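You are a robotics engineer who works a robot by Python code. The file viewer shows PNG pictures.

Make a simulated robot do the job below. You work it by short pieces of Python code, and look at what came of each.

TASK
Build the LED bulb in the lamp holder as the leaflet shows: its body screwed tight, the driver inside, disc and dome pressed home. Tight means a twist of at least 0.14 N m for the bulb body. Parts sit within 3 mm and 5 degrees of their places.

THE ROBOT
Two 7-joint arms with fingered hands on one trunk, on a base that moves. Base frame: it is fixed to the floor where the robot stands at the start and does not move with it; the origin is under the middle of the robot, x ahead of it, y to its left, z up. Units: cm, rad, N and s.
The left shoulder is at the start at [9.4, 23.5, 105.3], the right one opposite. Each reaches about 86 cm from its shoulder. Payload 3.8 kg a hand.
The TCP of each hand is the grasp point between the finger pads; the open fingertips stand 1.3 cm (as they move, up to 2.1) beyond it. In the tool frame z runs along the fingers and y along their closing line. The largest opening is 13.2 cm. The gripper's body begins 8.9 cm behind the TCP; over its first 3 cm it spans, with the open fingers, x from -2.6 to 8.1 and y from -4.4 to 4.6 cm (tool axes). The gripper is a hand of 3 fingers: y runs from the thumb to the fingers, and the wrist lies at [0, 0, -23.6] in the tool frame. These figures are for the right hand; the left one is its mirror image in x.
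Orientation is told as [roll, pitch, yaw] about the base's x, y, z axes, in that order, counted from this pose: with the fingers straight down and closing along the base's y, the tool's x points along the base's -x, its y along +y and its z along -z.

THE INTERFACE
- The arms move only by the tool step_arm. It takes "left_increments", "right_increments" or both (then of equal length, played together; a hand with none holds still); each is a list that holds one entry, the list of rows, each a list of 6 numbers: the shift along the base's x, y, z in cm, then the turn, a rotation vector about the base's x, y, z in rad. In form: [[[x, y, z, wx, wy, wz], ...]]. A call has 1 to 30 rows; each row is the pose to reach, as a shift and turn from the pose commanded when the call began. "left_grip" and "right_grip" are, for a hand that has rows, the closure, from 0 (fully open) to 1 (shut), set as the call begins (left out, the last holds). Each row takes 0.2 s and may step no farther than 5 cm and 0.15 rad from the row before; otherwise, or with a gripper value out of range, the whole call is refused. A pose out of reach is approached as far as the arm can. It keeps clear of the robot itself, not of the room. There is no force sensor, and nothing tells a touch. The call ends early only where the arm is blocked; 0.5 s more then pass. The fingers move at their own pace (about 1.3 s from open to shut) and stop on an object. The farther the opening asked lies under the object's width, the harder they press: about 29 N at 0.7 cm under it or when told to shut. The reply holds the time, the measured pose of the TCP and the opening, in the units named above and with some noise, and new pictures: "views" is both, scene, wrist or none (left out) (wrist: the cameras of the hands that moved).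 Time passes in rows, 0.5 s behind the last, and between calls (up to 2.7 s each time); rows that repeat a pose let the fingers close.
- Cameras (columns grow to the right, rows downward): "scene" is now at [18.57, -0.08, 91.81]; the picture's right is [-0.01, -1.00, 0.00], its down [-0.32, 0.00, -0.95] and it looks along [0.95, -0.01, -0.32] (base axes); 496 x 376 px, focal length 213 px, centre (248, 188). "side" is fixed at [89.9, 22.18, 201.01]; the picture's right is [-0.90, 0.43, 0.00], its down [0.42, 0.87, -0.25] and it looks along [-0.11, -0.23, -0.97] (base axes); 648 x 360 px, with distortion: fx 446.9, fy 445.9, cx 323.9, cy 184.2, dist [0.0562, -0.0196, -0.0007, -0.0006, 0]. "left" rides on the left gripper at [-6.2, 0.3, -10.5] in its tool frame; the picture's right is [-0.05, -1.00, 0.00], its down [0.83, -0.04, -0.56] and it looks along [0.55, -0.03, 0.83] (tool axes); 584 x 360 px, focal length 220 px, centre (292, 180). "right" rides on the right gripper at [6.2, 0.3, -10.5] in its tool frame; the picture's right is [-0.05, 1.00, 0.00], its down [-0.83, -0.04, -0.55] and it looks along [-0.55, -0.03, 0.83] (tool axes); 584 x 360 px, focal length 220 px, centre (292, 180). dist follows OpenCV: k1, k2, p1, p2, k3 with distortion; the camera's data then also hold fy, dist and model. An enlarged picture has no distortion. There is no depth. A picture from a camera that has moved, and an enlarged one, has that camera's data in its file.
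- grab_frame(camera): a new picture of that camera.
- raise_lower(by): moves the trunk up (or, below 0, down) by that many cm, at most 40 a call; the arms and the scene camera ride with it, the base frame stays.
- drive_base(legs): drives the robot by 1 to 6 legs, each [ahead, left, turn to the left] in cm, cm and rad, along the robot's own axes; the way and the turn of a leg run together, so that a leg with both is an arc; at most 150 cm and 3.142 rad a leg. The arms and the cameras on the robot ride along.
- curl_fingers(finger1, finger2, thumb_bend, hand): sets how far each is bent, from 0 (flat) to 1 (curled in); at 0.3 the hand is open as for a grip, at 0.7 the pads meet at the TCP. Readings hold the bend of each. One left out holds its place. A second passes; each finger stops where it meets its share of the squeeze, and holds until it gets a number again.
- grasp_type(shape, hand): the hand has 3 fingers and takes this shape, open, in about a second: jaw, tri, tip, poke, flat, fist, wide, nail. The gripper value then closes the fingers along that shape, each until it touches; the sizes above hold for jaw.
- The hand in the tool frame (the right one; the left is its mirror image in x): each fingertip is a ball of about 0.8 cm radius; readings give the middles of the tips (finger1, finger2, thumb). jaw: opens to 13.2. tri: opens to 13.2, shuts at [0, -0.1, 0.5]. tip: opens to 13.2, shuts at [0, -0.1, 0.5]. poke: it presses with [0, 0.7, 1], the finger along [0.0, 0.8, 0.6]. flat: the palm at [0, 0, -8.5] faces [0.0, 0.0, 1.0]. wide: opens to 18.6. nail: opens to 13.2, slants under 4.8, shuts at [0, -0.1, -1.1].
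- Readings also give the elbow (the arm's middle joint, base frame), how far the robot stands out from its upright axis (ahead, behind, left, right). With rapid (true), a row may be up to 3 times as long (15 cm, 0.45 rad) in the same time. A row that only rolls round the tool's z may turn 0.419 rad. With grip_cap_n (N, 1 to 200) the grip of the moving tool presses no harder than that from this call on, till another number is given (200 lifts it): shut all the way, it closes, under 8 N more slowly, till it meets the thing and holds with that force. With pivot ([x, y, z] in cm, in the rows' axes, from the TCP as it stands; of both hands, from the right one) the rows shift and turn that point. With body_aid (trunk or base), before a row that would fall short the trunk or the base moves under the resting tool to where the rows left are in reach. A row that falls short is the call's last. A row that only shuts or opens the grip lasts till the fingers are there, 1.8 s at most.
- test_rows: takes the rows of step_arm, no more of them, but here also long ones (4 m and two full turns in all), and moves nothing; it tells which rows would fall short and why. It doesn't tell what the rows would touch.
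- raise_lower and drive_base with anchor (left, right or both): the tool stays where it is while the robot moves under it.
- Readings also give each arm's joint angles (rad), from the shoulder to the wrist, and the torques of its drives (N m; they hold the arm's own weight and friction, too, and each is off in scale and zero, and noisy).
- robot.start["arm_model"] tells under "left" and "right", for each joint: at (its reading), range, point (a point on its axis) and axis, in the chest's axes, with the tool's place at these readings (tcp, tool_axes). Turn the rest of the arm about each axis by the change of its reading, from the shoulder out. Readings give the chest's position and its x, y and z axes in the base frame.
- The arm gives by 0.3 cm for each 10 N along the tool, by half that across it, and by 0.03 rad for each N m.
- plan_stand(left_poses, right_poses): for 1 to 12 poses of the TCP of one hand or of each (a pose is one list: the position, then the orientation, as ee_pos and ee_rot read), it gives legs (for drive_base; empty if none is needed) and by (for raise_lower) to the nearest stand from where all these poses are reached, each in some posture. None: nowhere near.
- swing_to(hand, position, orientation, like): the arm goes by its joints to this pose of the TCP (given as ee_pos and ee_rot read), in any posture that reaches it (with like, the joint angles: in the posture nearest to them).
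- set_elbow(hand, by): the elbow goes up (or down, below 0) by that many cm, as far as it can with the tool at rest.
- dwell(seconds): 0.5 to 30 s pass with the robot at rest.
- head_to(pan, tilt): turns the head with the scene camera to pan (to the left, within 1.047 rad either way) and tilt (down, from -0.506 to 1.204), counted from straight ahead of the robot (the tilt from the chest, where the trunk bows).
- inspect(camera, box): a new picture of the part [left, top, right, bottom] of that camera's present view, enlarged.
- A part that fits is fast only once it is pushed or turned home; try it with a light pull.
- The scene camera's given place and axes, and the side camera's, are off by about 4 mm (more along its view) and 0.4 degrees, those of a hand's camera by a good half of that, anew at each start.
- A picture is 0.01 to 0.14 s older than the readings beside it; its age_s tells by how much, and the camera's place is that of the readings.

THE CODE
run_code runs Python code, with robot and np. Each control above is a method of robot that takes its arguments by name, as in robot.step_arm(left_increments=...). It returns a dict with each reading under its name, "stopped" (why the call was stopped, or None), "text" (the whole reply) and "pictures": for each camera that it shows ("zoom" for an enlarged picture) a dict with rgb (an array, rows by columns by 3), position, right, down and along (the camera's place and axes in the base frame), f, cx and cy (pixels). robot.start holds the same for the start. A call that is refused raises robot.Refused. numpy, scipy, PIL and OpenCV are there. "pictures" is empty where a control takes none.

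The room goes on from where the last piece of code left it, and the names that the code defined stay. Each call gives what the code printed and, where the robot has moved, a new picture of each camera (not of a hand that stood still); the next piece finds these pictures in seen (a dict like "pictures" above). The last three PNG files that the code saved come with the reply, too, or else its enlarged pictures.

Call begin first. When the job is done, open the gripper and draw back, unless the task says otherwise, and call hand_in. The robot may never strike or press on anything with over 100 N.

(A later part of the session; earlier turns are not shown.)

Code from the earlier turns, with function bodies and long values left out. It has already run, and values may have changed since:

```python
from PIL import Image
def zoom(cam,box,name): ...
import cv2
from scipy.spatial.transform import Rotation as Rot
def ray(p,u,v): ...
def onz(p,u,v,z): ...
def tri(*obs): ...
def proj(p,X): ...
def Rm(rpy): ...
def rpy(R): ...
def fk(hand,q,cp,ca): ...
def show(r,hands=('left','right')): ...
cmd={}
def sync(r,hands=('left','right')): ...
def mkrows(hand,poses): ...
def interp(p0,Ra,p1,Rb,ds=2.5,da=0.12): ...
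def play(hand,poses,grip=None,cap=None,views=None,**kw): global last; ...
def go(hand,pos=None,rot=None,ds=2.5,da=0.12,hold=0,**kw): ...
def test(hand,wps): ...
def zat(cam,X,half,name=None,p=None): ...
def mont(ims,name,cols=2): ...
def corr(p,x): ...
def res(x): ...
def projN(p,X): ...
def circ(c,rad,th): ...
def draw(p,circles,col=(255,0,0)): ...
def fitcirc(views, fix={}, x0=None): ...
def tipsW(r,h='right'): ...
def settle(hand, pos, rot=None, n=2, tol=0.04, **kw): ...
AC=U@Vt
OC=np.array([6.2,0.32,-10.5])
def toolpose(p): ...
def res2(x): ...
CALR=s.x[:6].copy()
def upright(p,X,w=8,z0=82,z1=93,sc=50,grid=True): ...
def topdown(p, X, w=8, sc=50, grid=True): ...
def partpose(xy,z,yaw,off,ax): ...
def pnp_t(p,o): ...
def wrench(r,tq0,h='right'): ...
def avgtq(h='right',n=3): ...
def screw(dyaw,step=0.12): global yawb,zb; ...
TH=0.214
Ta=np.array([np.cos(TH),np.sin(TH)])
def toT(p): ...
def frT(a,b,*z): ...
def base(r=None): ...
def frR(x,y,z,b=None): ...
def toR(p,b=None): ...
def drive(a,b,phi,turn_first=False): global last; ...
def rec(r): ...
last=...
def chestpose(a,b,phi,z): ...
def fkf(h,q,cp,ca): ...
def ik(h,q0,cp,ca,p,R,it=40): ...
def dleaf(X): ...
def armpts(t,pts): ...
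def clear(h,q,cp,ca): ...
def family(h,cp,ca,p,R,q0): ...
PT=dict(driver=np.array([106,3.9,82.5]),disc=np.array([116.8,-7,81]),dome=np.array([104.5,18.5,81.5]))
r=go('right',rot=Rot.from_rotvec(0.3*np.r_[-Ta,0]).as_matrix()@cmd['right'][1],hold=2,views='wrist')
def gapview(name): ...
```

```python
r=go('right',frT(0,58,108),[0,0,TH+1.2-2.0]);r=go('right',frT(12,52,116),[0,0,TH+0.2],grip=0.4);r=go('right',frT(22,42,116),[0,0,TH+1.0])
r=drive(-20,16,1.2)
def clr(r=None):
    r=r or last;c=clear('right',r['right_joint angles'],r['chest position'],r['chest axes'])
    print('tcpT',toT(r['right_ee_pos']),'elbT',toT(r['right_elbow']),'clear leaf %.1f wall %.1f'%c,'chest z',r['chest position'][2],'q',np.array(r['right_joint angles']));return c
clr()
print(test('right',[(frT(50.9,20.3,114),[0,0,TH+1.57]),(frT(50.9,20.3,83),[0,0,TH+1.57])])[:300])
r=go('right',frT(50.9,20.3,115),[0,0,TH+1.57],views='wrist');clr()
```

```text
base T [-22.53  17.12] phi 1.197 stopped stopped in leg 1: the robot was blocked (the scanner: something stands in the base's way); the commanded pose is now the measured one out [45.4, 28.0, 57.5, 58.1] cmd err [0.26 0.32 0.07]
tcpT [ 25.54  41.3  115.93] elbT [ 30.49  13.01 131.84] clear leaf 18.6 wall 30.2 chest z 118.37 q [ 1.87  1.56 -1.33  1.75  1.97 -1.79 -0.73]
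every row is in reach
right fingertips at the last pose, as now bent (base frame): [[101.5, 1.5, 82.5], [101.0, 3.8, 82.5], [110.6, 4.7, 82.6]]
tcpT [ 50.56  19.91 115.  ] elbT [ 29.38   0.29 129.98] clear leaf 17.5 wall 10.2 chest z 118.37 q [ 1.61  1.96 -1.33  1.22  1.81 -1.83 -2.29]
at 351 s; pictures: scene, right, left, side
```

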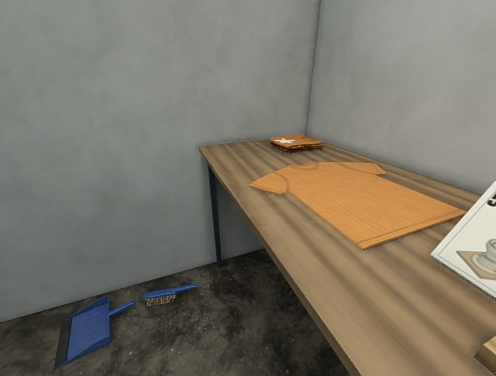

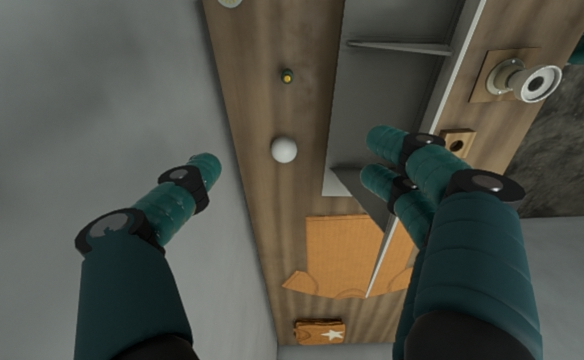

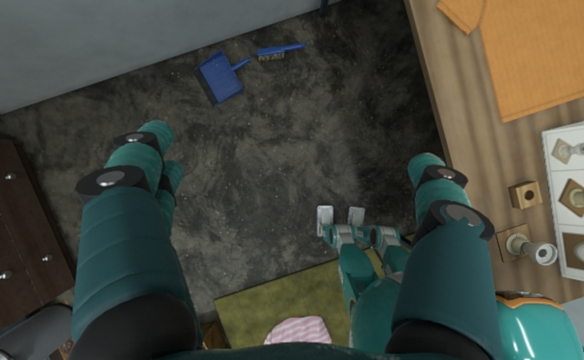

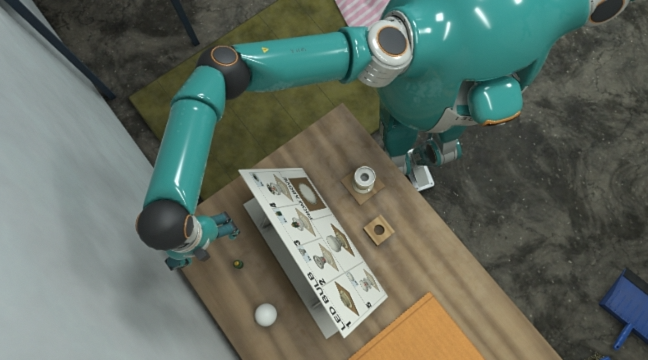

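```python
def resync(h='right'):
    r=robot.dwell(seconds=0.5);p=robot.grab_frame(camera=h)['pictures'][h];tp,tR=toolpose(p)
    pos=(tp+np.array(r[h+'_ee_pos']))/2;R=Rot.from_matrix([tR,Rm(r[h+'_ee_rot'])]).mean().as_matrix()
    print('resync',pos-cmd[h][0],Rot.from_matrix(R@cmd[h][1].T).as_rotvec()*1000);cmd[h]=[pos,R]
resync()
dv=[]
for z in [108,101,95]:
    r=go('right',frT(50.9,20.3,z),[0,0,TH+1.57],hold=2);c=clr()
    if c[0]<4: break
pw=robot.grab_frame(camera='right')['pictures']['right']
dv.append(zat('right',PT['driver'],32,p=pw));zd=zat('right',PT['dome'],32,p=pw)
mont([dv[0],zd],'a.png')
```

```text
resync [-0.26 -0.47 -0.02] [ 5.15  1.59 -2.68]
tcpT [ 50.88  20.43 108.12] elbT [ 29.1   -0.06 129.53] clear leaf 12.7 wall 9.8 chest z 118.37 q [ 1.48  1.98 -1.44  1.31  1.89 -1.61 -2.28]
tcpT [ 50.81  20.48 101.14] elbT [ 29.54   0.3  129.09] clear leaf 9.4 wall 9.8 chest z 118.37 q [ 1.36  1.97 -1.54  1.38  1.95 -1.38 -2.28]
tcpT [50.92 20.62 95.02] elbT [ 30.39   1.02 128.3 ] clear leaf 9.0 wall 9.7 chest z 118.37 q [ 1.27  1.92 -1.61  1.39  2.   -1.21 -2.29]
at 355 s; pictures: scene, right, side, a.png
```

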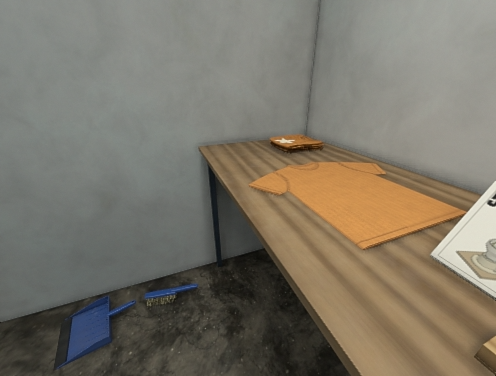

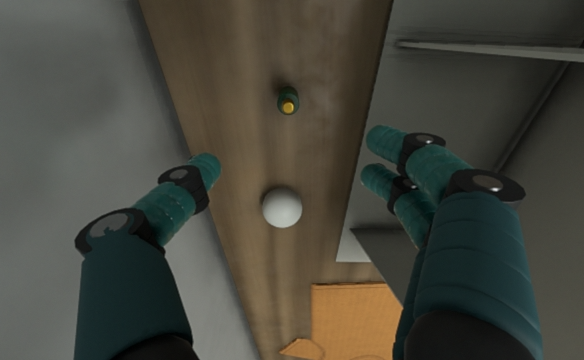

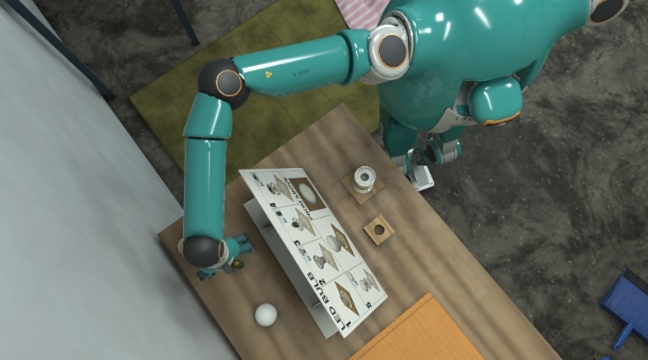

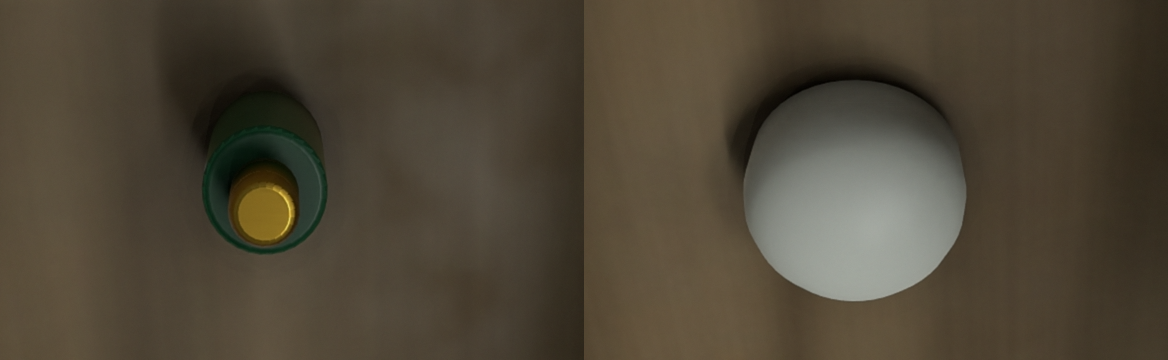

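```python
DM=[zd]
for ab,z in [((51,12),89),((51,20.3),89.5)]:
    r=go('right',frT(*ab,z),[0,0,TH+1.57],hold=3);c=clr()
    pw=robot.grab_frame(camera='right')['pictures']['right']
    dv.append(zat('right',PT['driver'],32,p=pw));DM.append(zat('right',PT['dome'],32,p=pw))
def bright(p,g=0.7): return (255*(p['rgb']/255.)**g).astype(np.uint8)
mont([bright(dv[1]),bright(dv[2]),bright(DM[1]),bright(DM[2])],'a.png')
```

```text
tcpT [51.24 12.21 89.06] elbT [ 29.56  -1.2  128.62] clear leaf 9.2 wall 9.4 chest z 118.37 q [ 1.11  1.98 -1.76  1.41  2.15 -0.96 -2.5 ]
tcpT [51.26 20.34 89.57] elbT [ 31.36   2.31 126.5 ] clear leaf 9.0 wall 9.5 chest z 118.37 q [ 1.16  1.85 -1.65  1.36  2.04 -1.06 -2.32]
at 358 s; pictures: scene, right, side, a.png
```

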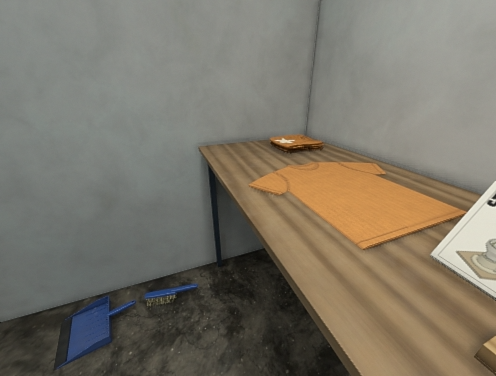

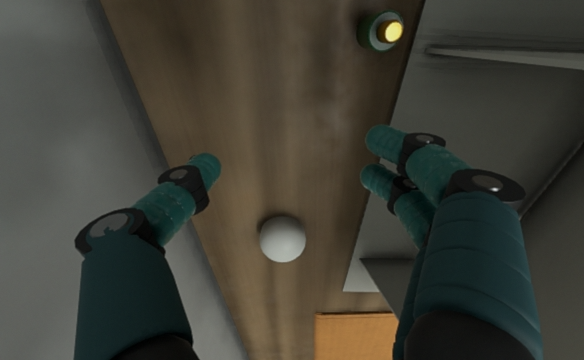

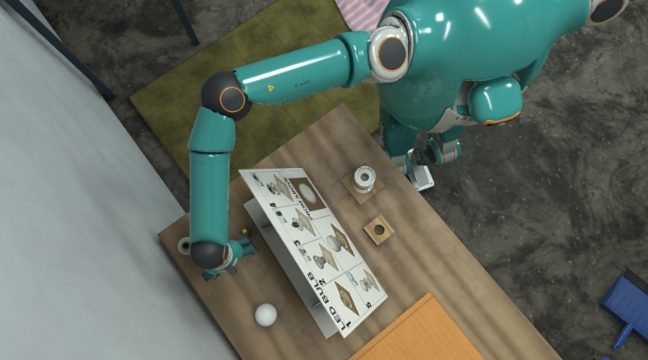

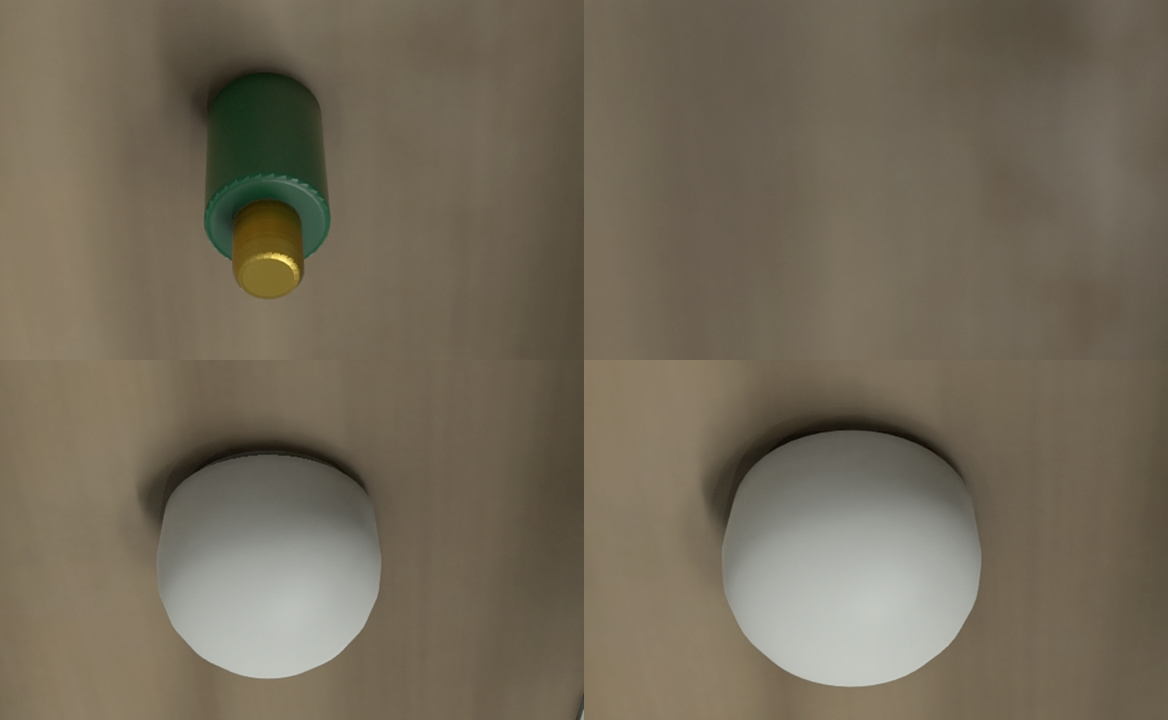

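```python
pw1=robot.grab_frame(camera='right')['pictures']['right']
r=robot.dwell(seconds=2)
pw=robot.grab_frame(camera='right')['pictures']['right']
q=corr(dv[1],CALR);q0=corr(dv[0],CALR)
print('old pin top',tri((q,269,276),(q0,264,213)))
print('old green top',fitcirc([(q,[(204,220),(331,220),(267,174)]),(q0,[(202,190),(328,190),(265,127),(265,254)])],x0=[106,4,83,1.05]))
print('now',toT(onz(corr(pw,CALR),393,31,84)),toT(onz(corr(pw1,CALR),393,31,84)))
z1=zat('right',onz(pw,385,35,83),34,p=pw);z2=zoom('side',[170,200,300,330],'b.png')
mont([bright(z1),bright(pw)],'a.png')
```

```text
old pin top (array([106.44,   4.05,  84.79]), [0.02, 0.02])
old green top (array([106.44,   4.06,  83.51,   1.07]), 0.018)
now [44.9  14.61 84.  ] [44.91 14.73 84.  ]
at 360 s; pictures: scene, side, b.png, a.png
```

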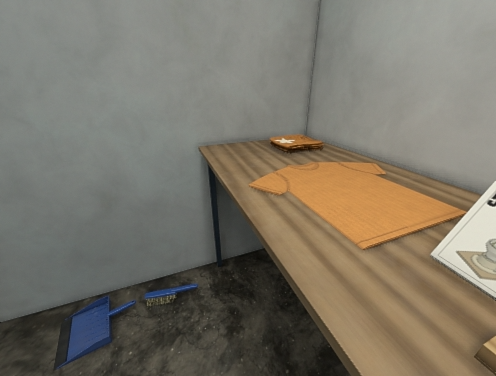

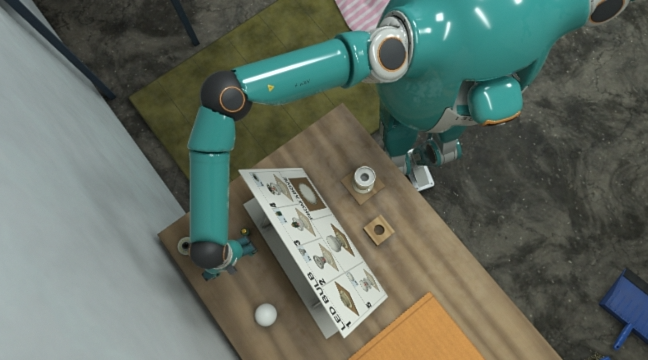

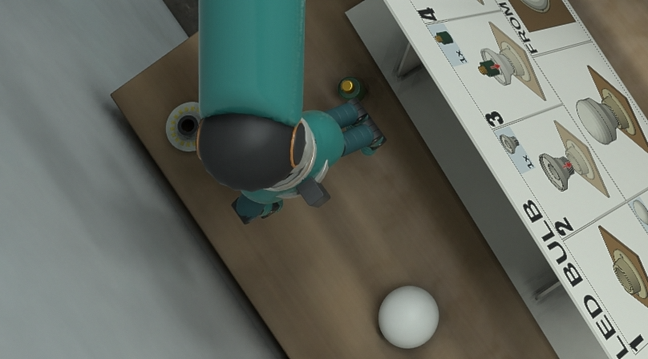

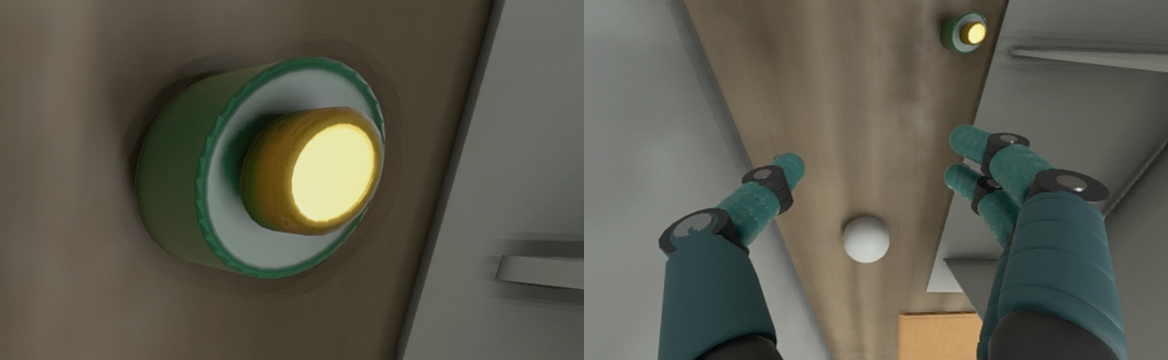

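```python
YD=TH-np.pi
for z in [95,90,83.5]:
    q,ok=ik('right',np.r_[r['right_joint angles'][:6],2.4],r['chest position'],r['chest axes'],frT(45.2,14.7,z),Rm([0,0,YD]));print(z,ok,q,clear('right',q,r['chest position'],r['chest axes']))
r=go('right',frT(51,18,91),grip=0.55,hold=1)
for y in [TH+0.2,TH-1.2,TH-2.2,YD]:
    r=go('right',rot=[0,0,y]);
clr()
r=go('right',frT(51,15,90),hold=3);clr()
d1=zat('right',frT(45.2,14.7,82.5),36)
r=go('right',frT(46,14.8,90),hold=3);clr()
d2=zat('right',frT(45.2,14.7,82.5),36)
mont([bright(d1),bright(d2)],'a.png')
```

```text
95 True [ 1.2   2.16 -1.63  1.73  1.97 -1.1   2.49] (np.float64(3.673890461774331), np.float64(15.493386887878582))
90 True [ 1.12  2.08 -1.69  1.71  1.97 -0.94  2.49] (np.float64(3.6828236585938585), np.float64(15.493381833324069))
83.5 True [ 1.03  1.95 -1.76  1.66  1.99 -0.76  2.48] (np.float64(2.6467728189960233), np.float64(15.493397740420445))
tcpT [51.18 18.22 90.97] elbT [ 30.23   0.51 127.48] clear leaf 9.2 wall 9.6 chest z 118.37 q [ 0.98  1.92 -1.47  1.41  2.05 -1.06  2.37]
tcpT [51.12 15.12 90.01] elbT [ 29.49  -0.34 128.33] clear leaf 9.4 wall 9.7 chest z 118.37 q [ 0.93  1.96 -1.51  1.42  2.11 -1.    2.3 ]
tcpT [46.14 15.04 89.95] elbT [ 28.15  -2.21 130.55] clear leaf 4.4 wall 14.7 chest z 118.37 q [ 0.9   2.07 -1.5   1.68  2.03 -0.91  2.45]
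at 373 s; pictures: scene, right, side, a.png
```

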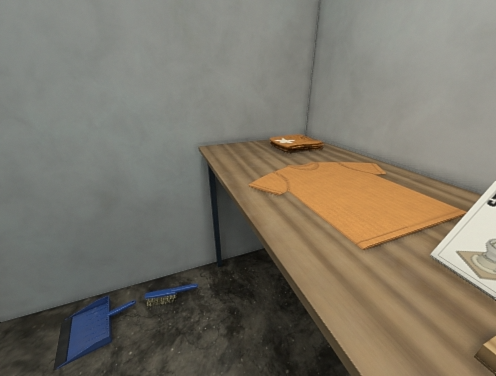

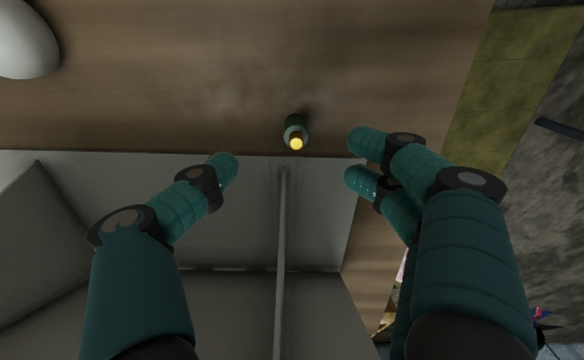

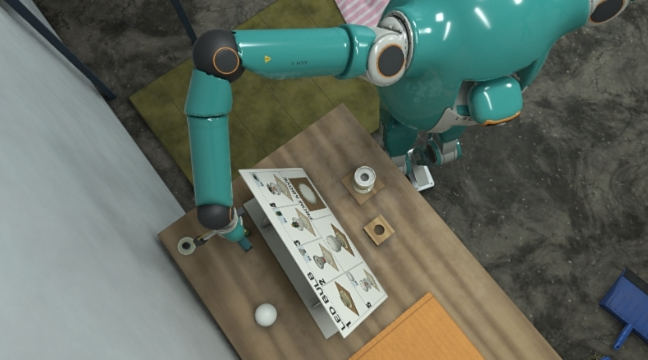

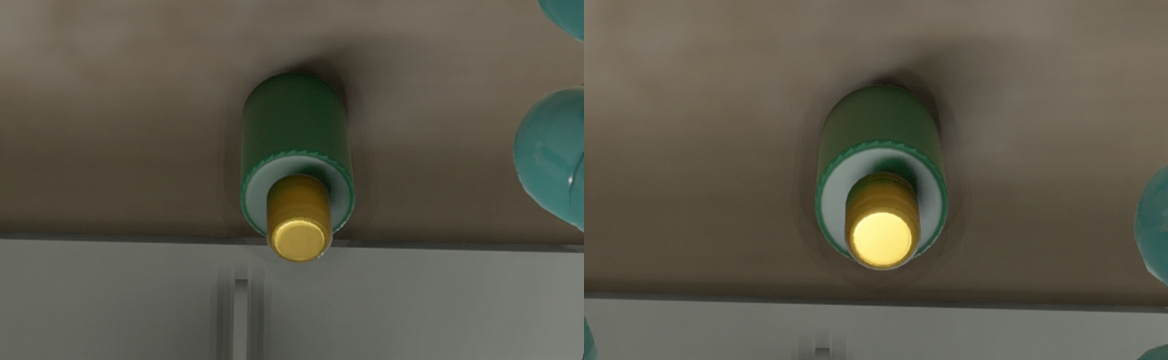

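```python
q1,q2,q3=corr(d1,CALR),corr(d2,CALR),corr(z1,CALR)
print('pin top',tri((q1,298,240),(q2,298,239),(q3,334,172)),tri((q1,298,240),(q2,298,239)))
c,e=fitcirc([(q1,[(240,199),(355,199),(298,151)]),(q2,[(232,206),(365,206),(298,141)]),(q3,[(315,57),(268,277),(197,190),(384,130)])],x0=[101,-3,83,1.05]);print('green top',c,e,toT(c[:3]))
print('bottom',fitcirc([(q1,[(294,72)]),(q2,[(296,85)]),(q3,[(135,180)])],fix={0:c[0],1:c[1],3:c[3]},x0=[101,-3,80,1.05]))
for q,pts in [(q1,[(240,199),(355,199),(298,151)]),(q2,[(232,206),(365,206),(298,141)])]:print(fitcirc([(q,pts)],fix={2:82.9},x0=[101,-3,83,1.05]))
print('pin d',np.linalg.norm(onz(q2,261,232,84.3)-onz(q2,336,232,84.3)))
print(toolpose(d2)[0],cmd['right'][0],r['right_ee_pos'])
```

```text
pin top (array([101.3 ,  -2.84,  84.08]), [0.04, 0.1, 0.09]) (array([101.04,  -2.93,  83.69]), [0.0, 0.0])
green top [101.46  -2.82  83.01   1.09] 0.066 [45.   14.66 83.01]
bottom (array([101.46,  -2.82,  79.95,   1.09]), 0.089)
(array([101.41,  -2.87,  82.9 ,   1.11]), 0.0)
(array([101.29,  -2.91,  82.9 ,   1.11]), 0.0)
pin d 1.1689043189832728
[102.43  -2.38  90.  ] [102.41  -2.47  90.  ] [102.49, -2.21, 89.95]
at 373 s; pictures: none, as the robot has not moved
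```

```python
DX=np.array([101.37,-2.87])
p,R=partpose(DX,86.5,YD,[0,0.15,0],[0,0,1]);r=go('right',p,R,ds=1.2,grip=0.65,hold=2);c=clr()
p,R=partpose(DX,83.0,YD,[0,0.15,0],[0,0,1])
if c[0]>2.5: r=go('right',p,R,ds=0.7,hold=2);c=clr()
d3=zat('right',np.r_[DX,82.9],60);print(r['right_fingertips'])
Image.fromarray(bright(d3)).resize((1168,720),Image.LANCZOS).save('a.png')
```

```text
tcpT [45.15 15.13 86.36] elbT [ 29.11  -1.69 129.36] clear leaf 3.5 wall 15.6 chest z 118.37 q [ 0.86  2.02 -1.53  1.7   2.   -0.81  2.49]
tcpT [44.98 14.81 82.83] elbT [ 30.02  -0.41 127.86] clear leaf 2.1 wall 15.7 chest z 118.37 q [ 0.82  1.94 -1.56  1.67  1.99 -0.74  2.5 ]
[[1.29, 3.13, 0.44], [-1.22, 3.08, 0.43], [0.04, -3.21, 0.37]]
at 376 s; pictures: scene, right, side, a.png
```

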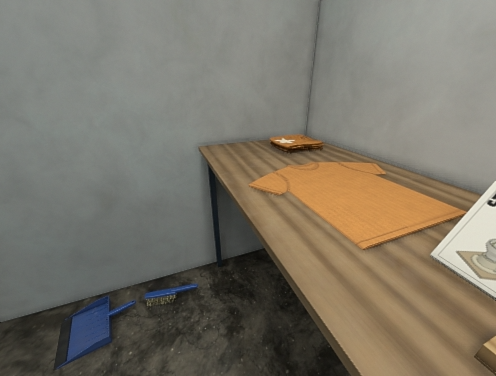

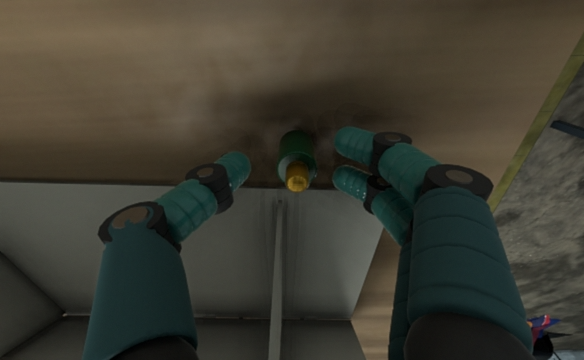

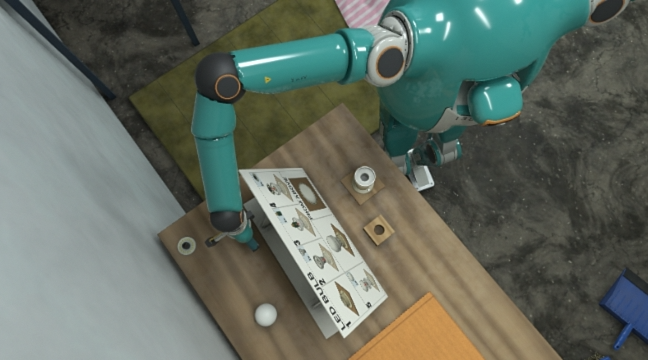

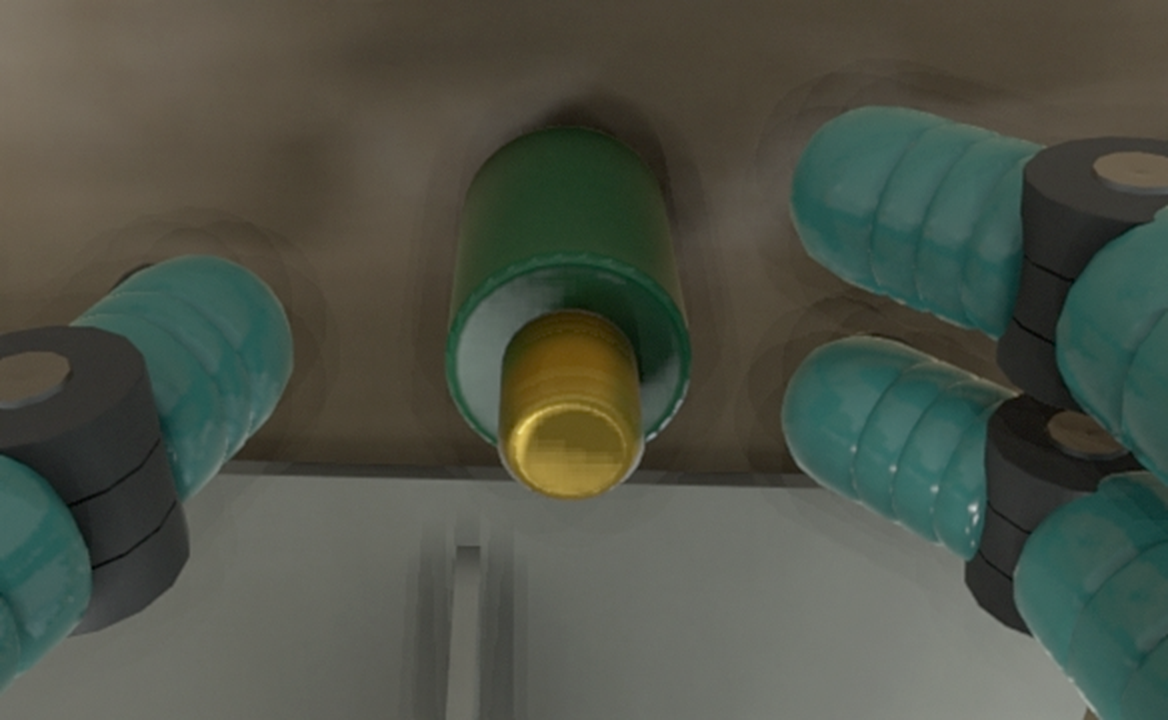

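```python
def intool(p):
    # the same picture with its camera given in the tool frame (calibrated); z flipped so that 'up' is -tool z
    q=dict(p);q['position']=OC.copy();q['right'],q['down'],q['along']=AC.T
    return corr(q,CALR)
qt=intool(d3)
c,e=fitcirc([(qt,[(446/2,360/2),(692/2,360/2),(570/2,252/2)])],fix={3:1.1},x0=[0,0,0,1.1]);print('green top in tool',c,e)
print('pin top',onz(qt,572/2,450/2,c[2]-1.2))
print('bottom',fitcirc([(qt,[(565/2,127/2)])],fix={0:c[0],1:c[1],3:1.1},x0=[0,0,3,1.1]))
```

```text
green top in tool [-0.12  0.28 -0.08  1.1 ] 0.0
pin top [-0.24  0.28 -1.28]
bottom (array([-0.12,  0.28,  2.82,  1.1 ]), 0.0)
at 376 s; pictures: none, as the robot has not moved
```

```python
r=go('right',cmd['right'][0]+cmd['right'][1]@np.array([-0.13,0.12,0]),grip=0.78,hold=4);print(r['right_gripper_width'])
r=go('right',grip=1.0,cap=7,hold=9);print(r['right_gripper_width'],r['right_fingertips'])
d4=zat('right',np.r_[DX,82.9],60)
r=go('right',cmd['right'][0]+[0,0,2],ds=0.5,hold=1);clr();print(r['right_gripper_width'],r['right_fingertips'])
d5=zat('right',np.r_[DX,84.9],60)
mont([bright(d4),bright(d5)],'a.png')
```

```text
2.9
1.53 [[1.18, 1.24, 0.49], [-1.19, 1.35, 0.52], [0.01, -1.71, 0.46]]
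tcpT [44.8  14.73 84.94] elbT [ 29.32  -1.18 128.72] clear leaf 3.1 wall 15.9 chest z 118.37 q [ 0.83  1.99 -1.54  1.7   2.   -0.77  2.5 ]
1.53 [[1.18, 1.24, 0.49], [-1.19, 1.35, 0.52], [0.01, -1.71, 0.46]]
at 382 s; pictures: scene, right, side, a.png
```

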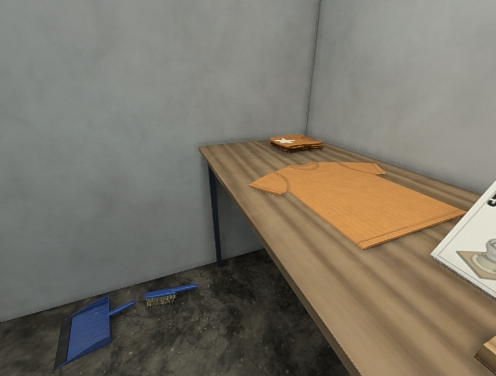

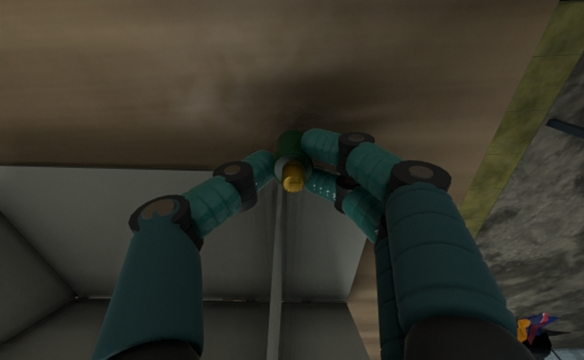

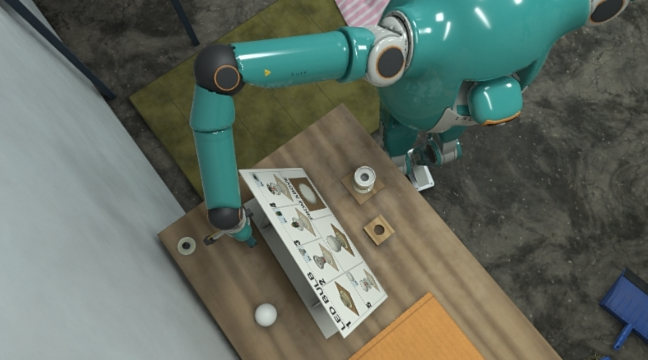

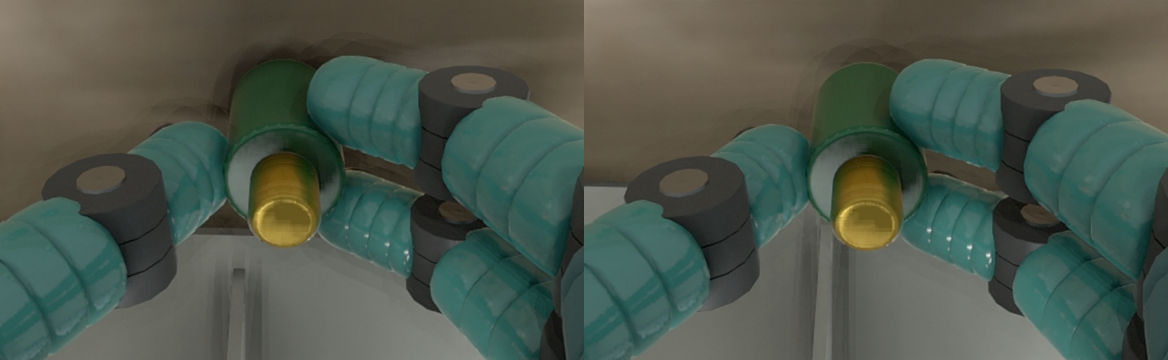

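```python
r=go('right',frT(47,15,88),ds=1);r=go('right',frT(50,17,94),ds=1.5);clr()
r=go('right',frT(50,19,115));clr()
r=go('right',frT(44,24,116),[0,0,TH-1.6]);r=go('right',frT(34,33,116),[0,0,TH-0.2]);r=go('right',frR(40,-20,116),[0,0,TH+1.2]);clr();print(r['right_gripper_width'])
def to_front():
    global last
    r=drive(-34,24,0)
    r=drive(-31,33,0)
    r=robot.raise_lower(by=105-r['chest position'][2]);last=r;sync(r);resync();show(r)
    return r
r=to_front()
```

```text
tcpT [50.02 17.16 93.79] elbT [ 28.96  -0.92 129.62] clear leaf 8.4 wall 10.5 chest z 118.36 q [ 0.93  2.   -1.38  1.47  2.06 -1.11  2.38]
tcpT [ 49.98  19.21 115.03] elbT [ 28.6   -0.73 130.99] clear leaf 17.1 wall 10.7 chest z 118.37 q [ 1.12  2.   -0.91  1.25  1.89 -1.79  2.42]
tcpT [ 10.76  47.09 116.07] elbT [ 27.76  24.38 130.52] clear leaf 21.7 wall 32.8 chest z 118.4 q [ 1.79  1.19 -1.07  1.82  1.96 -1.84 -0.47]
1.51
base T [-34.14  23.64] phi -0.011 stopped None out [45.2, 28.0, 57.4, 50.7] cmd err [-0.24 -0.57  0.01]
base T [-30.82  33.04] phi -0.006 stopped None out [45.3, 28.0, 57.5, 50.7] cmd err [-0.07 -0.71 -0.03]
resync [-0.02  0.06 -0.08] [-0.07  0.02 -0.25]
t 404.6 stopped None base [23.47, -0.94, 0.208] chest [27.85, 0.23, 104.57] out [44.6, 28.0, 61.0, 52.3]
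left pos [52.52, 42.26, 113.55] rot [-0.005, -0.5, 0.216] w 13.21 
  q [1.093, 1.82, 0.497, 2.049, -1.19, 2.0, -0.714] tq [3.88, 9.04, 4.32, -1.85, -0.38, -0.33, -0.02] elb [27.32, 55.2, 113.2]
right pos [66.88, -11.7, 102.68] rot [0.003, 0.001, 0.216] w 1.46 
  q [2.019, 1.29, -0.747, 2.037, 2.04, -2.012, -0.208] tq [10.62, 4.08, 4.78, -2.18, -0.17, 0.3, 0.01] elb [64.38, -38.14, 112.18]
at 405 s; pictures: scene, right, left, side
```

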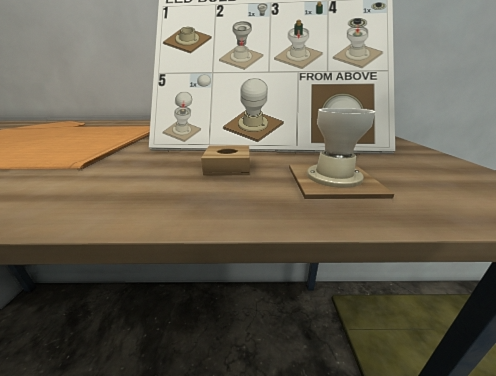

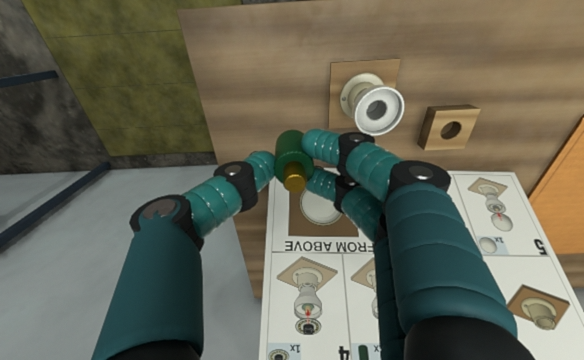

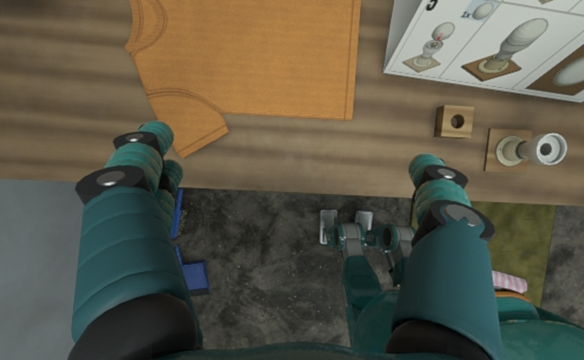

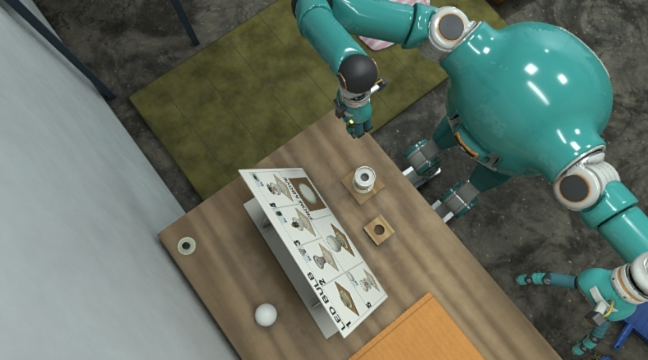

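```python
r=robot.head_to(pan=-0.35,tilt=0.2)
HX=np.array([66.77,-1.65,88.0])
r=go('right',[66.77,-1.65,96],[0,0,0.0]);r=go('right',[66.77,-1.65,92],ds=1.5)
vs=[]
for yaw in [-0.21-np.pi/2,-0.21,-0.21+np.pi/2,-0.21+np.pi]:
    r=go('right',rot=[0,0,yaw],hold=3)
    z=zat('scene',[66.76,-1.64,89.5],40);z['r']=r;vs.append(z);print(r['right_ee_pos'],r['right_ee_rot'],r['right_joint angles'][-1],z['position'])
mont([upright(z,HX,w=7,z0=86,z1=94,sc=42) for z in vs],'a.png',4)
```

```text
[66.64, -1.72, 92.03] [0.0, -0.003, -1.781] 1.89 [41.5  -0.19 92.33]
[66.7, -1.57, 92.04] [-0.006, -0.001, -0.214] 0.351 [41.55 -0.18 92.73]
[66.74, -1.6, 92.03] [0.003, -0.001, 1.359] -1.208 [41.53 -0.18 92.53]
[66.76, -1.74, 91.97] [0.002, -0.001, 2.928] -2.766 [41.44 -0.2  91.79]
at 424 s; pictures: scene, right, side, a.png
```

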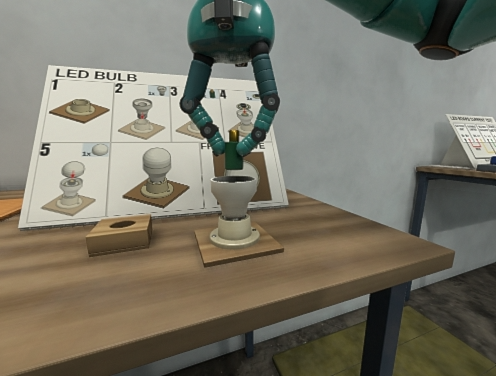

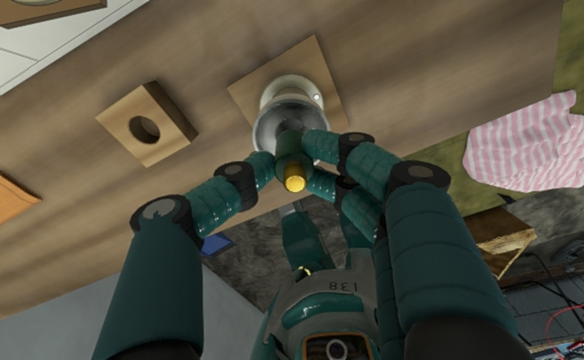

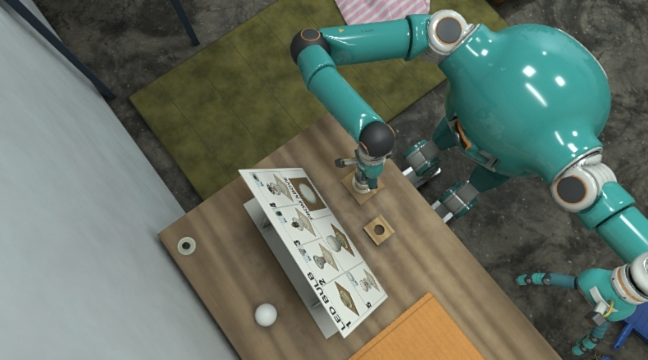

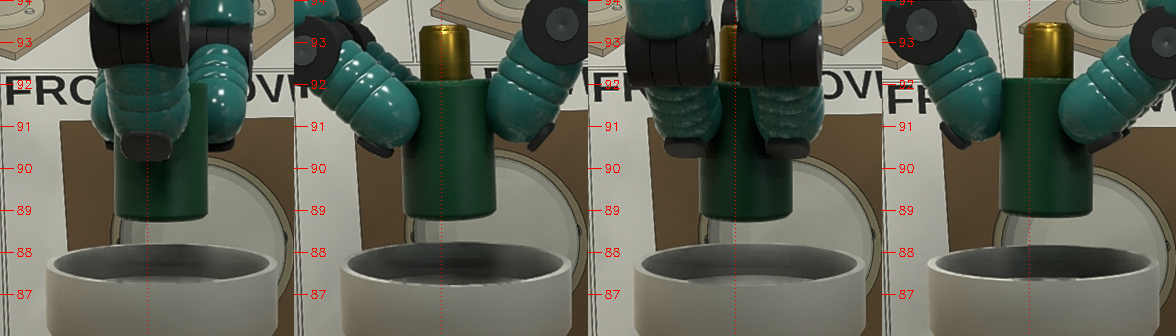

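```python
DO=[-0.05,0.19,0];DA=[0,-0.027,1];HXY=np.array([66.77,-1.69])
r=go('right',rot=[0,0,1.4])
p,R=partpose(HXY,92,0.0,DO,DA);r=go('right',p,R)
p,R=partpose(HXY,90.9,0.0,DO,DA);r=go('right',p,R,ds=0.5,hold=3)
z1=zat('scene',[66.76,-1.64,89],40);z2=zat('right',HX,62);print(r['right_ee_pos'])
mont([upright(z1,HX,w=8,z0=86,z1=93,sc=50),z2],'a.png')
Image.fromarray(z2['rgb']).resize((1168,720),Image.LANCZOS).save('b.png')
```

```text
[66.71, -1.9, 90.89]
at 431 s; pictures: scene, right, side, a.png, b.png
```

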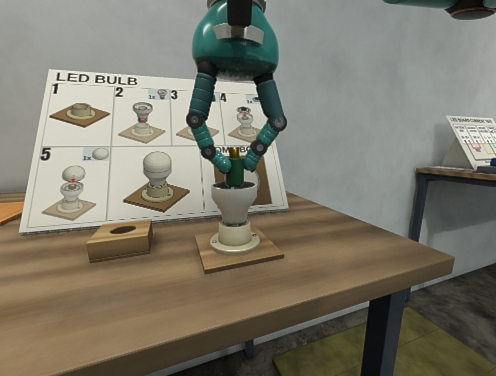

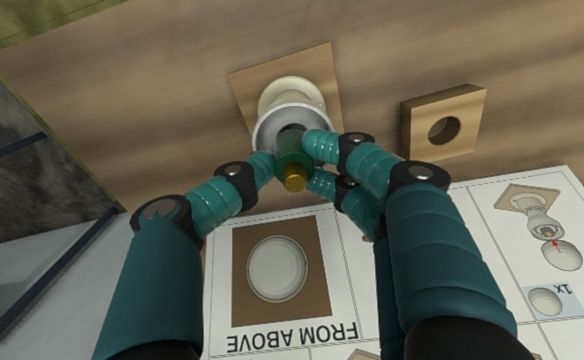

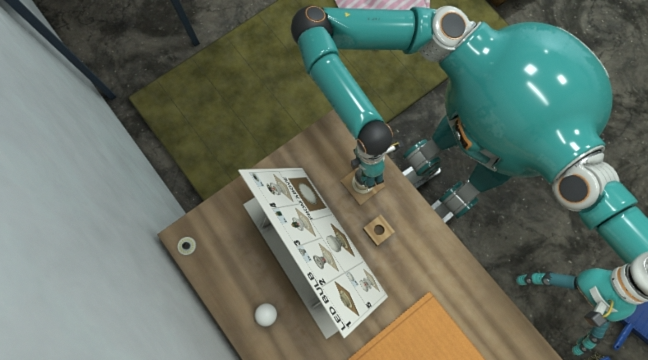

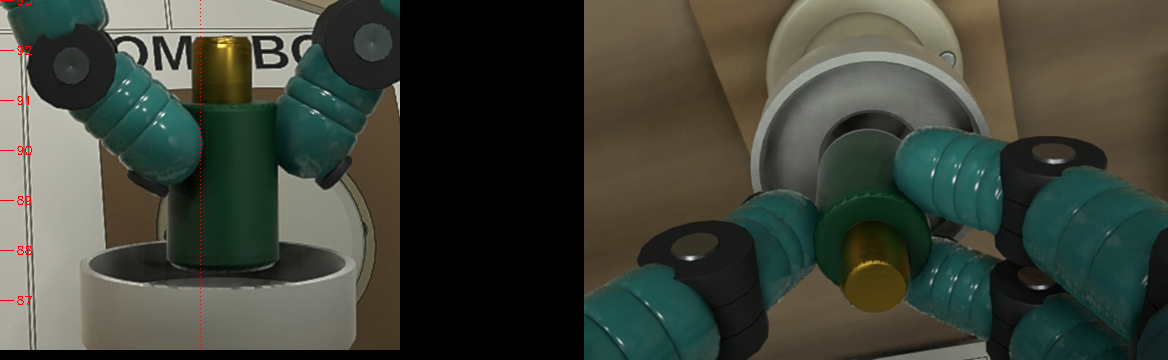

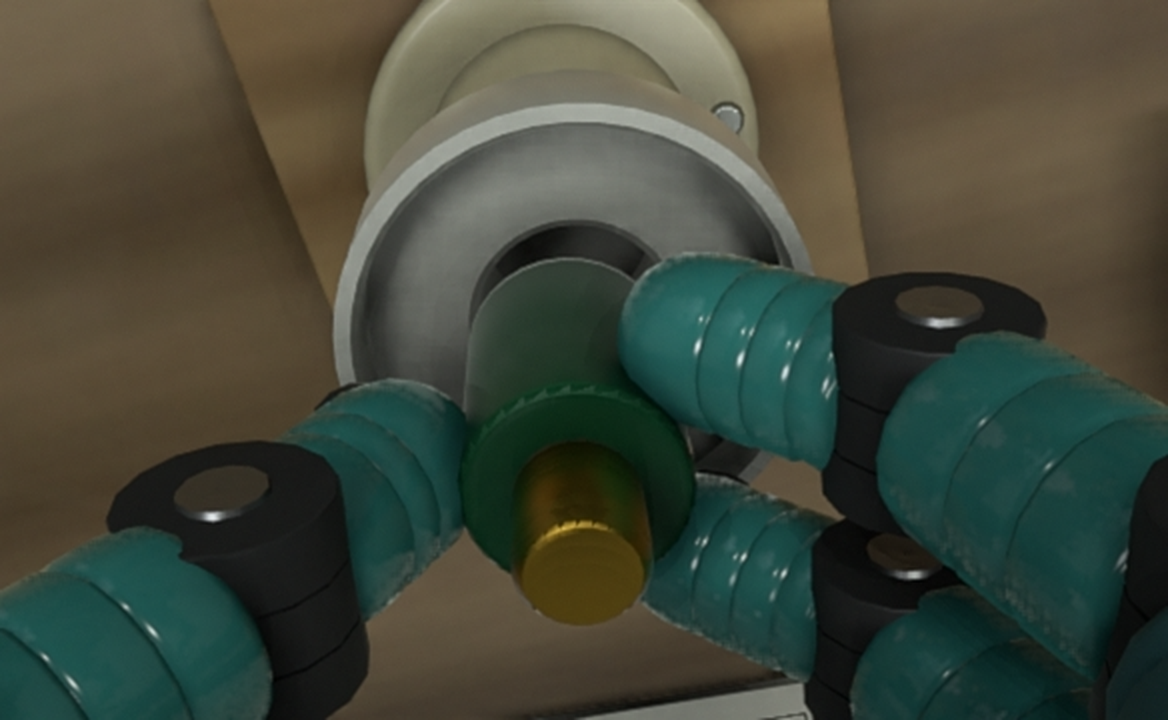

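```python
q=corr(z2,CALR)
cb,e=fitcirc([(q,np.array([(333,340),(575,102),(808,262),(372,212),(763,467),(700,133)])/2)],fix={3:2.7},x0=[66.7,-1.7,88,2.7]);print('rim',cb,e)
print('bore',fitcirc([(q,np.array([(575,220),(470,310),(650,248)])/2)],fix={2:cb[2]-0.8},x0=[66.7,-1.7,87.2,1.15]))
cd,e=fitcirc([(q,np.array([(462,480),(695,487),(578,385),(510,566),(665,553)])/2)],fix={3:1.1},x0=[66.7,-1.7,91,1.1]);print('green top',cd,e)
for zt in [cb[2]+3.0,cb[2]+3.1]:
    print(zt,'top',fitcirc([(q,np.array([(462,480),(695,487),(578,385),(510,566),(665,553)])/2)],fix={2:zt},x0=[66.7,-1.7,91,1.1]),'pin',onz(q,292,288,zt+1.3),'foot',fitcirc([(q,np.array([(570,258),(490,293),(625,273)])/2)],fix={2:zt-3.15,3:1.1},x0=[66.7,-1.7,88,1.1]))
print(toolpose(z2)[0],cmd['right'][0])
```

```text
rim [66.84 -1.73 87.82  2.7 ] 0.009
bore (array([66.86, -1.72, 87.02,  1.24]), 0.0)
green top [66.99 -1.8  90.62  1.1 ] 0.009
90.82185568159476 top (array([66.87, -1.8 , 90.82,  1.08]), 0.008) pin [66.93 -1.81 92.12] foot (array([66.9 , -1.83, 87.67,  1.1 ]), 0.007)
90.92185568159475 top (array([66.81, -1.8 , 90.92,  1.07]), 0.008) pin [66.86 -1.81 92.22] foot (array([66.87, -1.83, 87.77,  1.1 ]), 0.006)
[66.74 -1.95 90.77] [66.72 -1.88 90.89]
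at 431 s; pictures: none, as the robot has not moved
```

```python
HXY=np.array([66.76,-1.60]);ims=[]
p,R=partpose(HXY,90.7,0.0,DO,DA);r=go('right',p,R,hold=2);tq0=avgtq()['right_joint torques']
for zb in [90.45,90.2,89.95,89.75]:
    p,R=partpose(HXY,zb,0.0,DO,DA);r=go('right',p,R,hold=1);r=avgtq(n=2);F=wrench(r,tq0);print(zb,r['right_ee_pos'],F)
    if F[2]>3:break
z1=zat('scene',[66.76,-1.64,89],40);z2=zat('right',HX,62)
mont([upright(z1,HX,w=8,z0=86,z1=93,sc=50),z2],'a.png')
```

```text
90.45 [66.69, -1.86, 90.52] [ 0.05 -0.4   0.17]
90.2 [66.74, -1.78, 90.26] [ 0.29 -0.27 -0.27]
89.95 [66.7, -1.78, 89.94] [ 0.1  -0.08 -0.33]
89.75 [66.67, -1.8, 89.77] [ 0.01 -0.04  0.17]
at 439 s; pictures: scene, right, side, a.png
```

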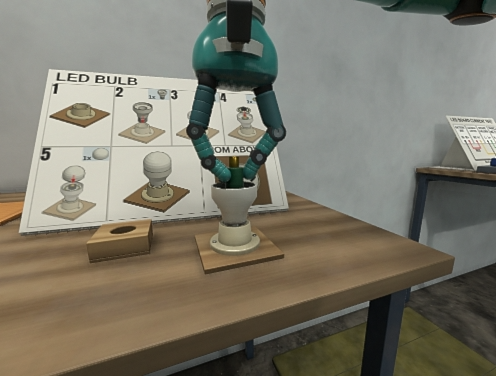

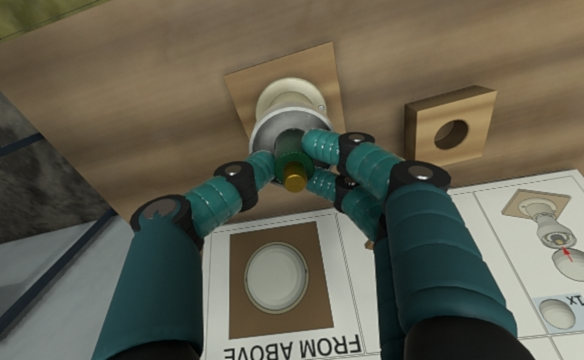

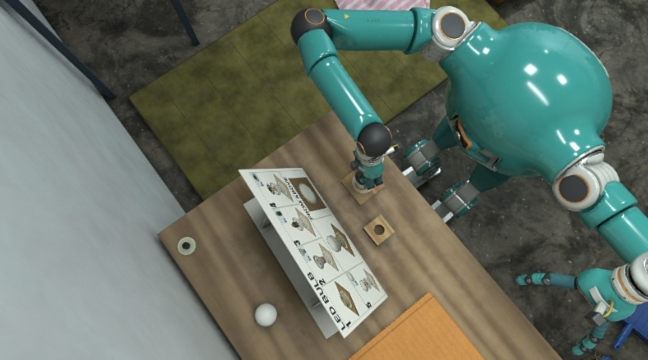

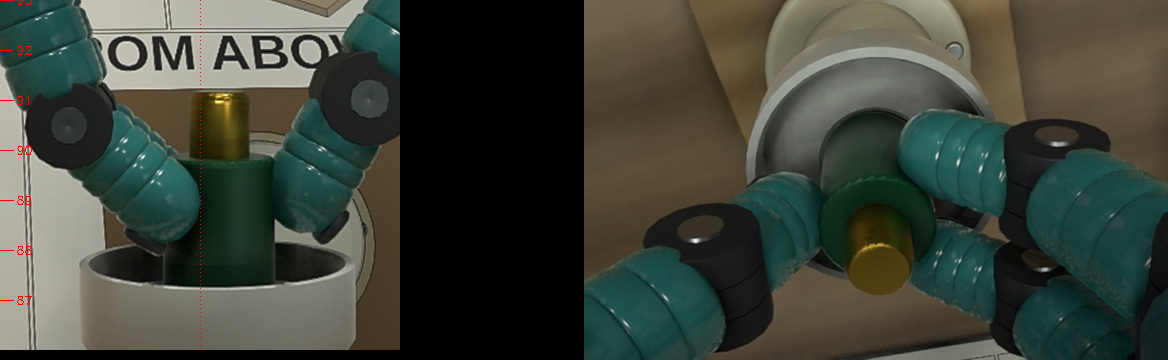

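```python
p,R=partpose(HXY,89.52,0.0,DO,DA);r=go('right',p,R,hold=1);r=avgtq(n=2);print(wrench(r,tq0))
r=go('right',grip=0.83,hold=5);print(r['right_gripper_width'])
z1=zat('scene',[66.76,-1.64,89],40);z2=zat('right',HX,62)
mont([upright(z1,HX,w=8,z0=86,z1=93,sc=50),z2],'a.png')
```

```text
[ 0.17  0.27 -0.22]
2.13
at 442 s; pictures: scene, right, side, a.png
```

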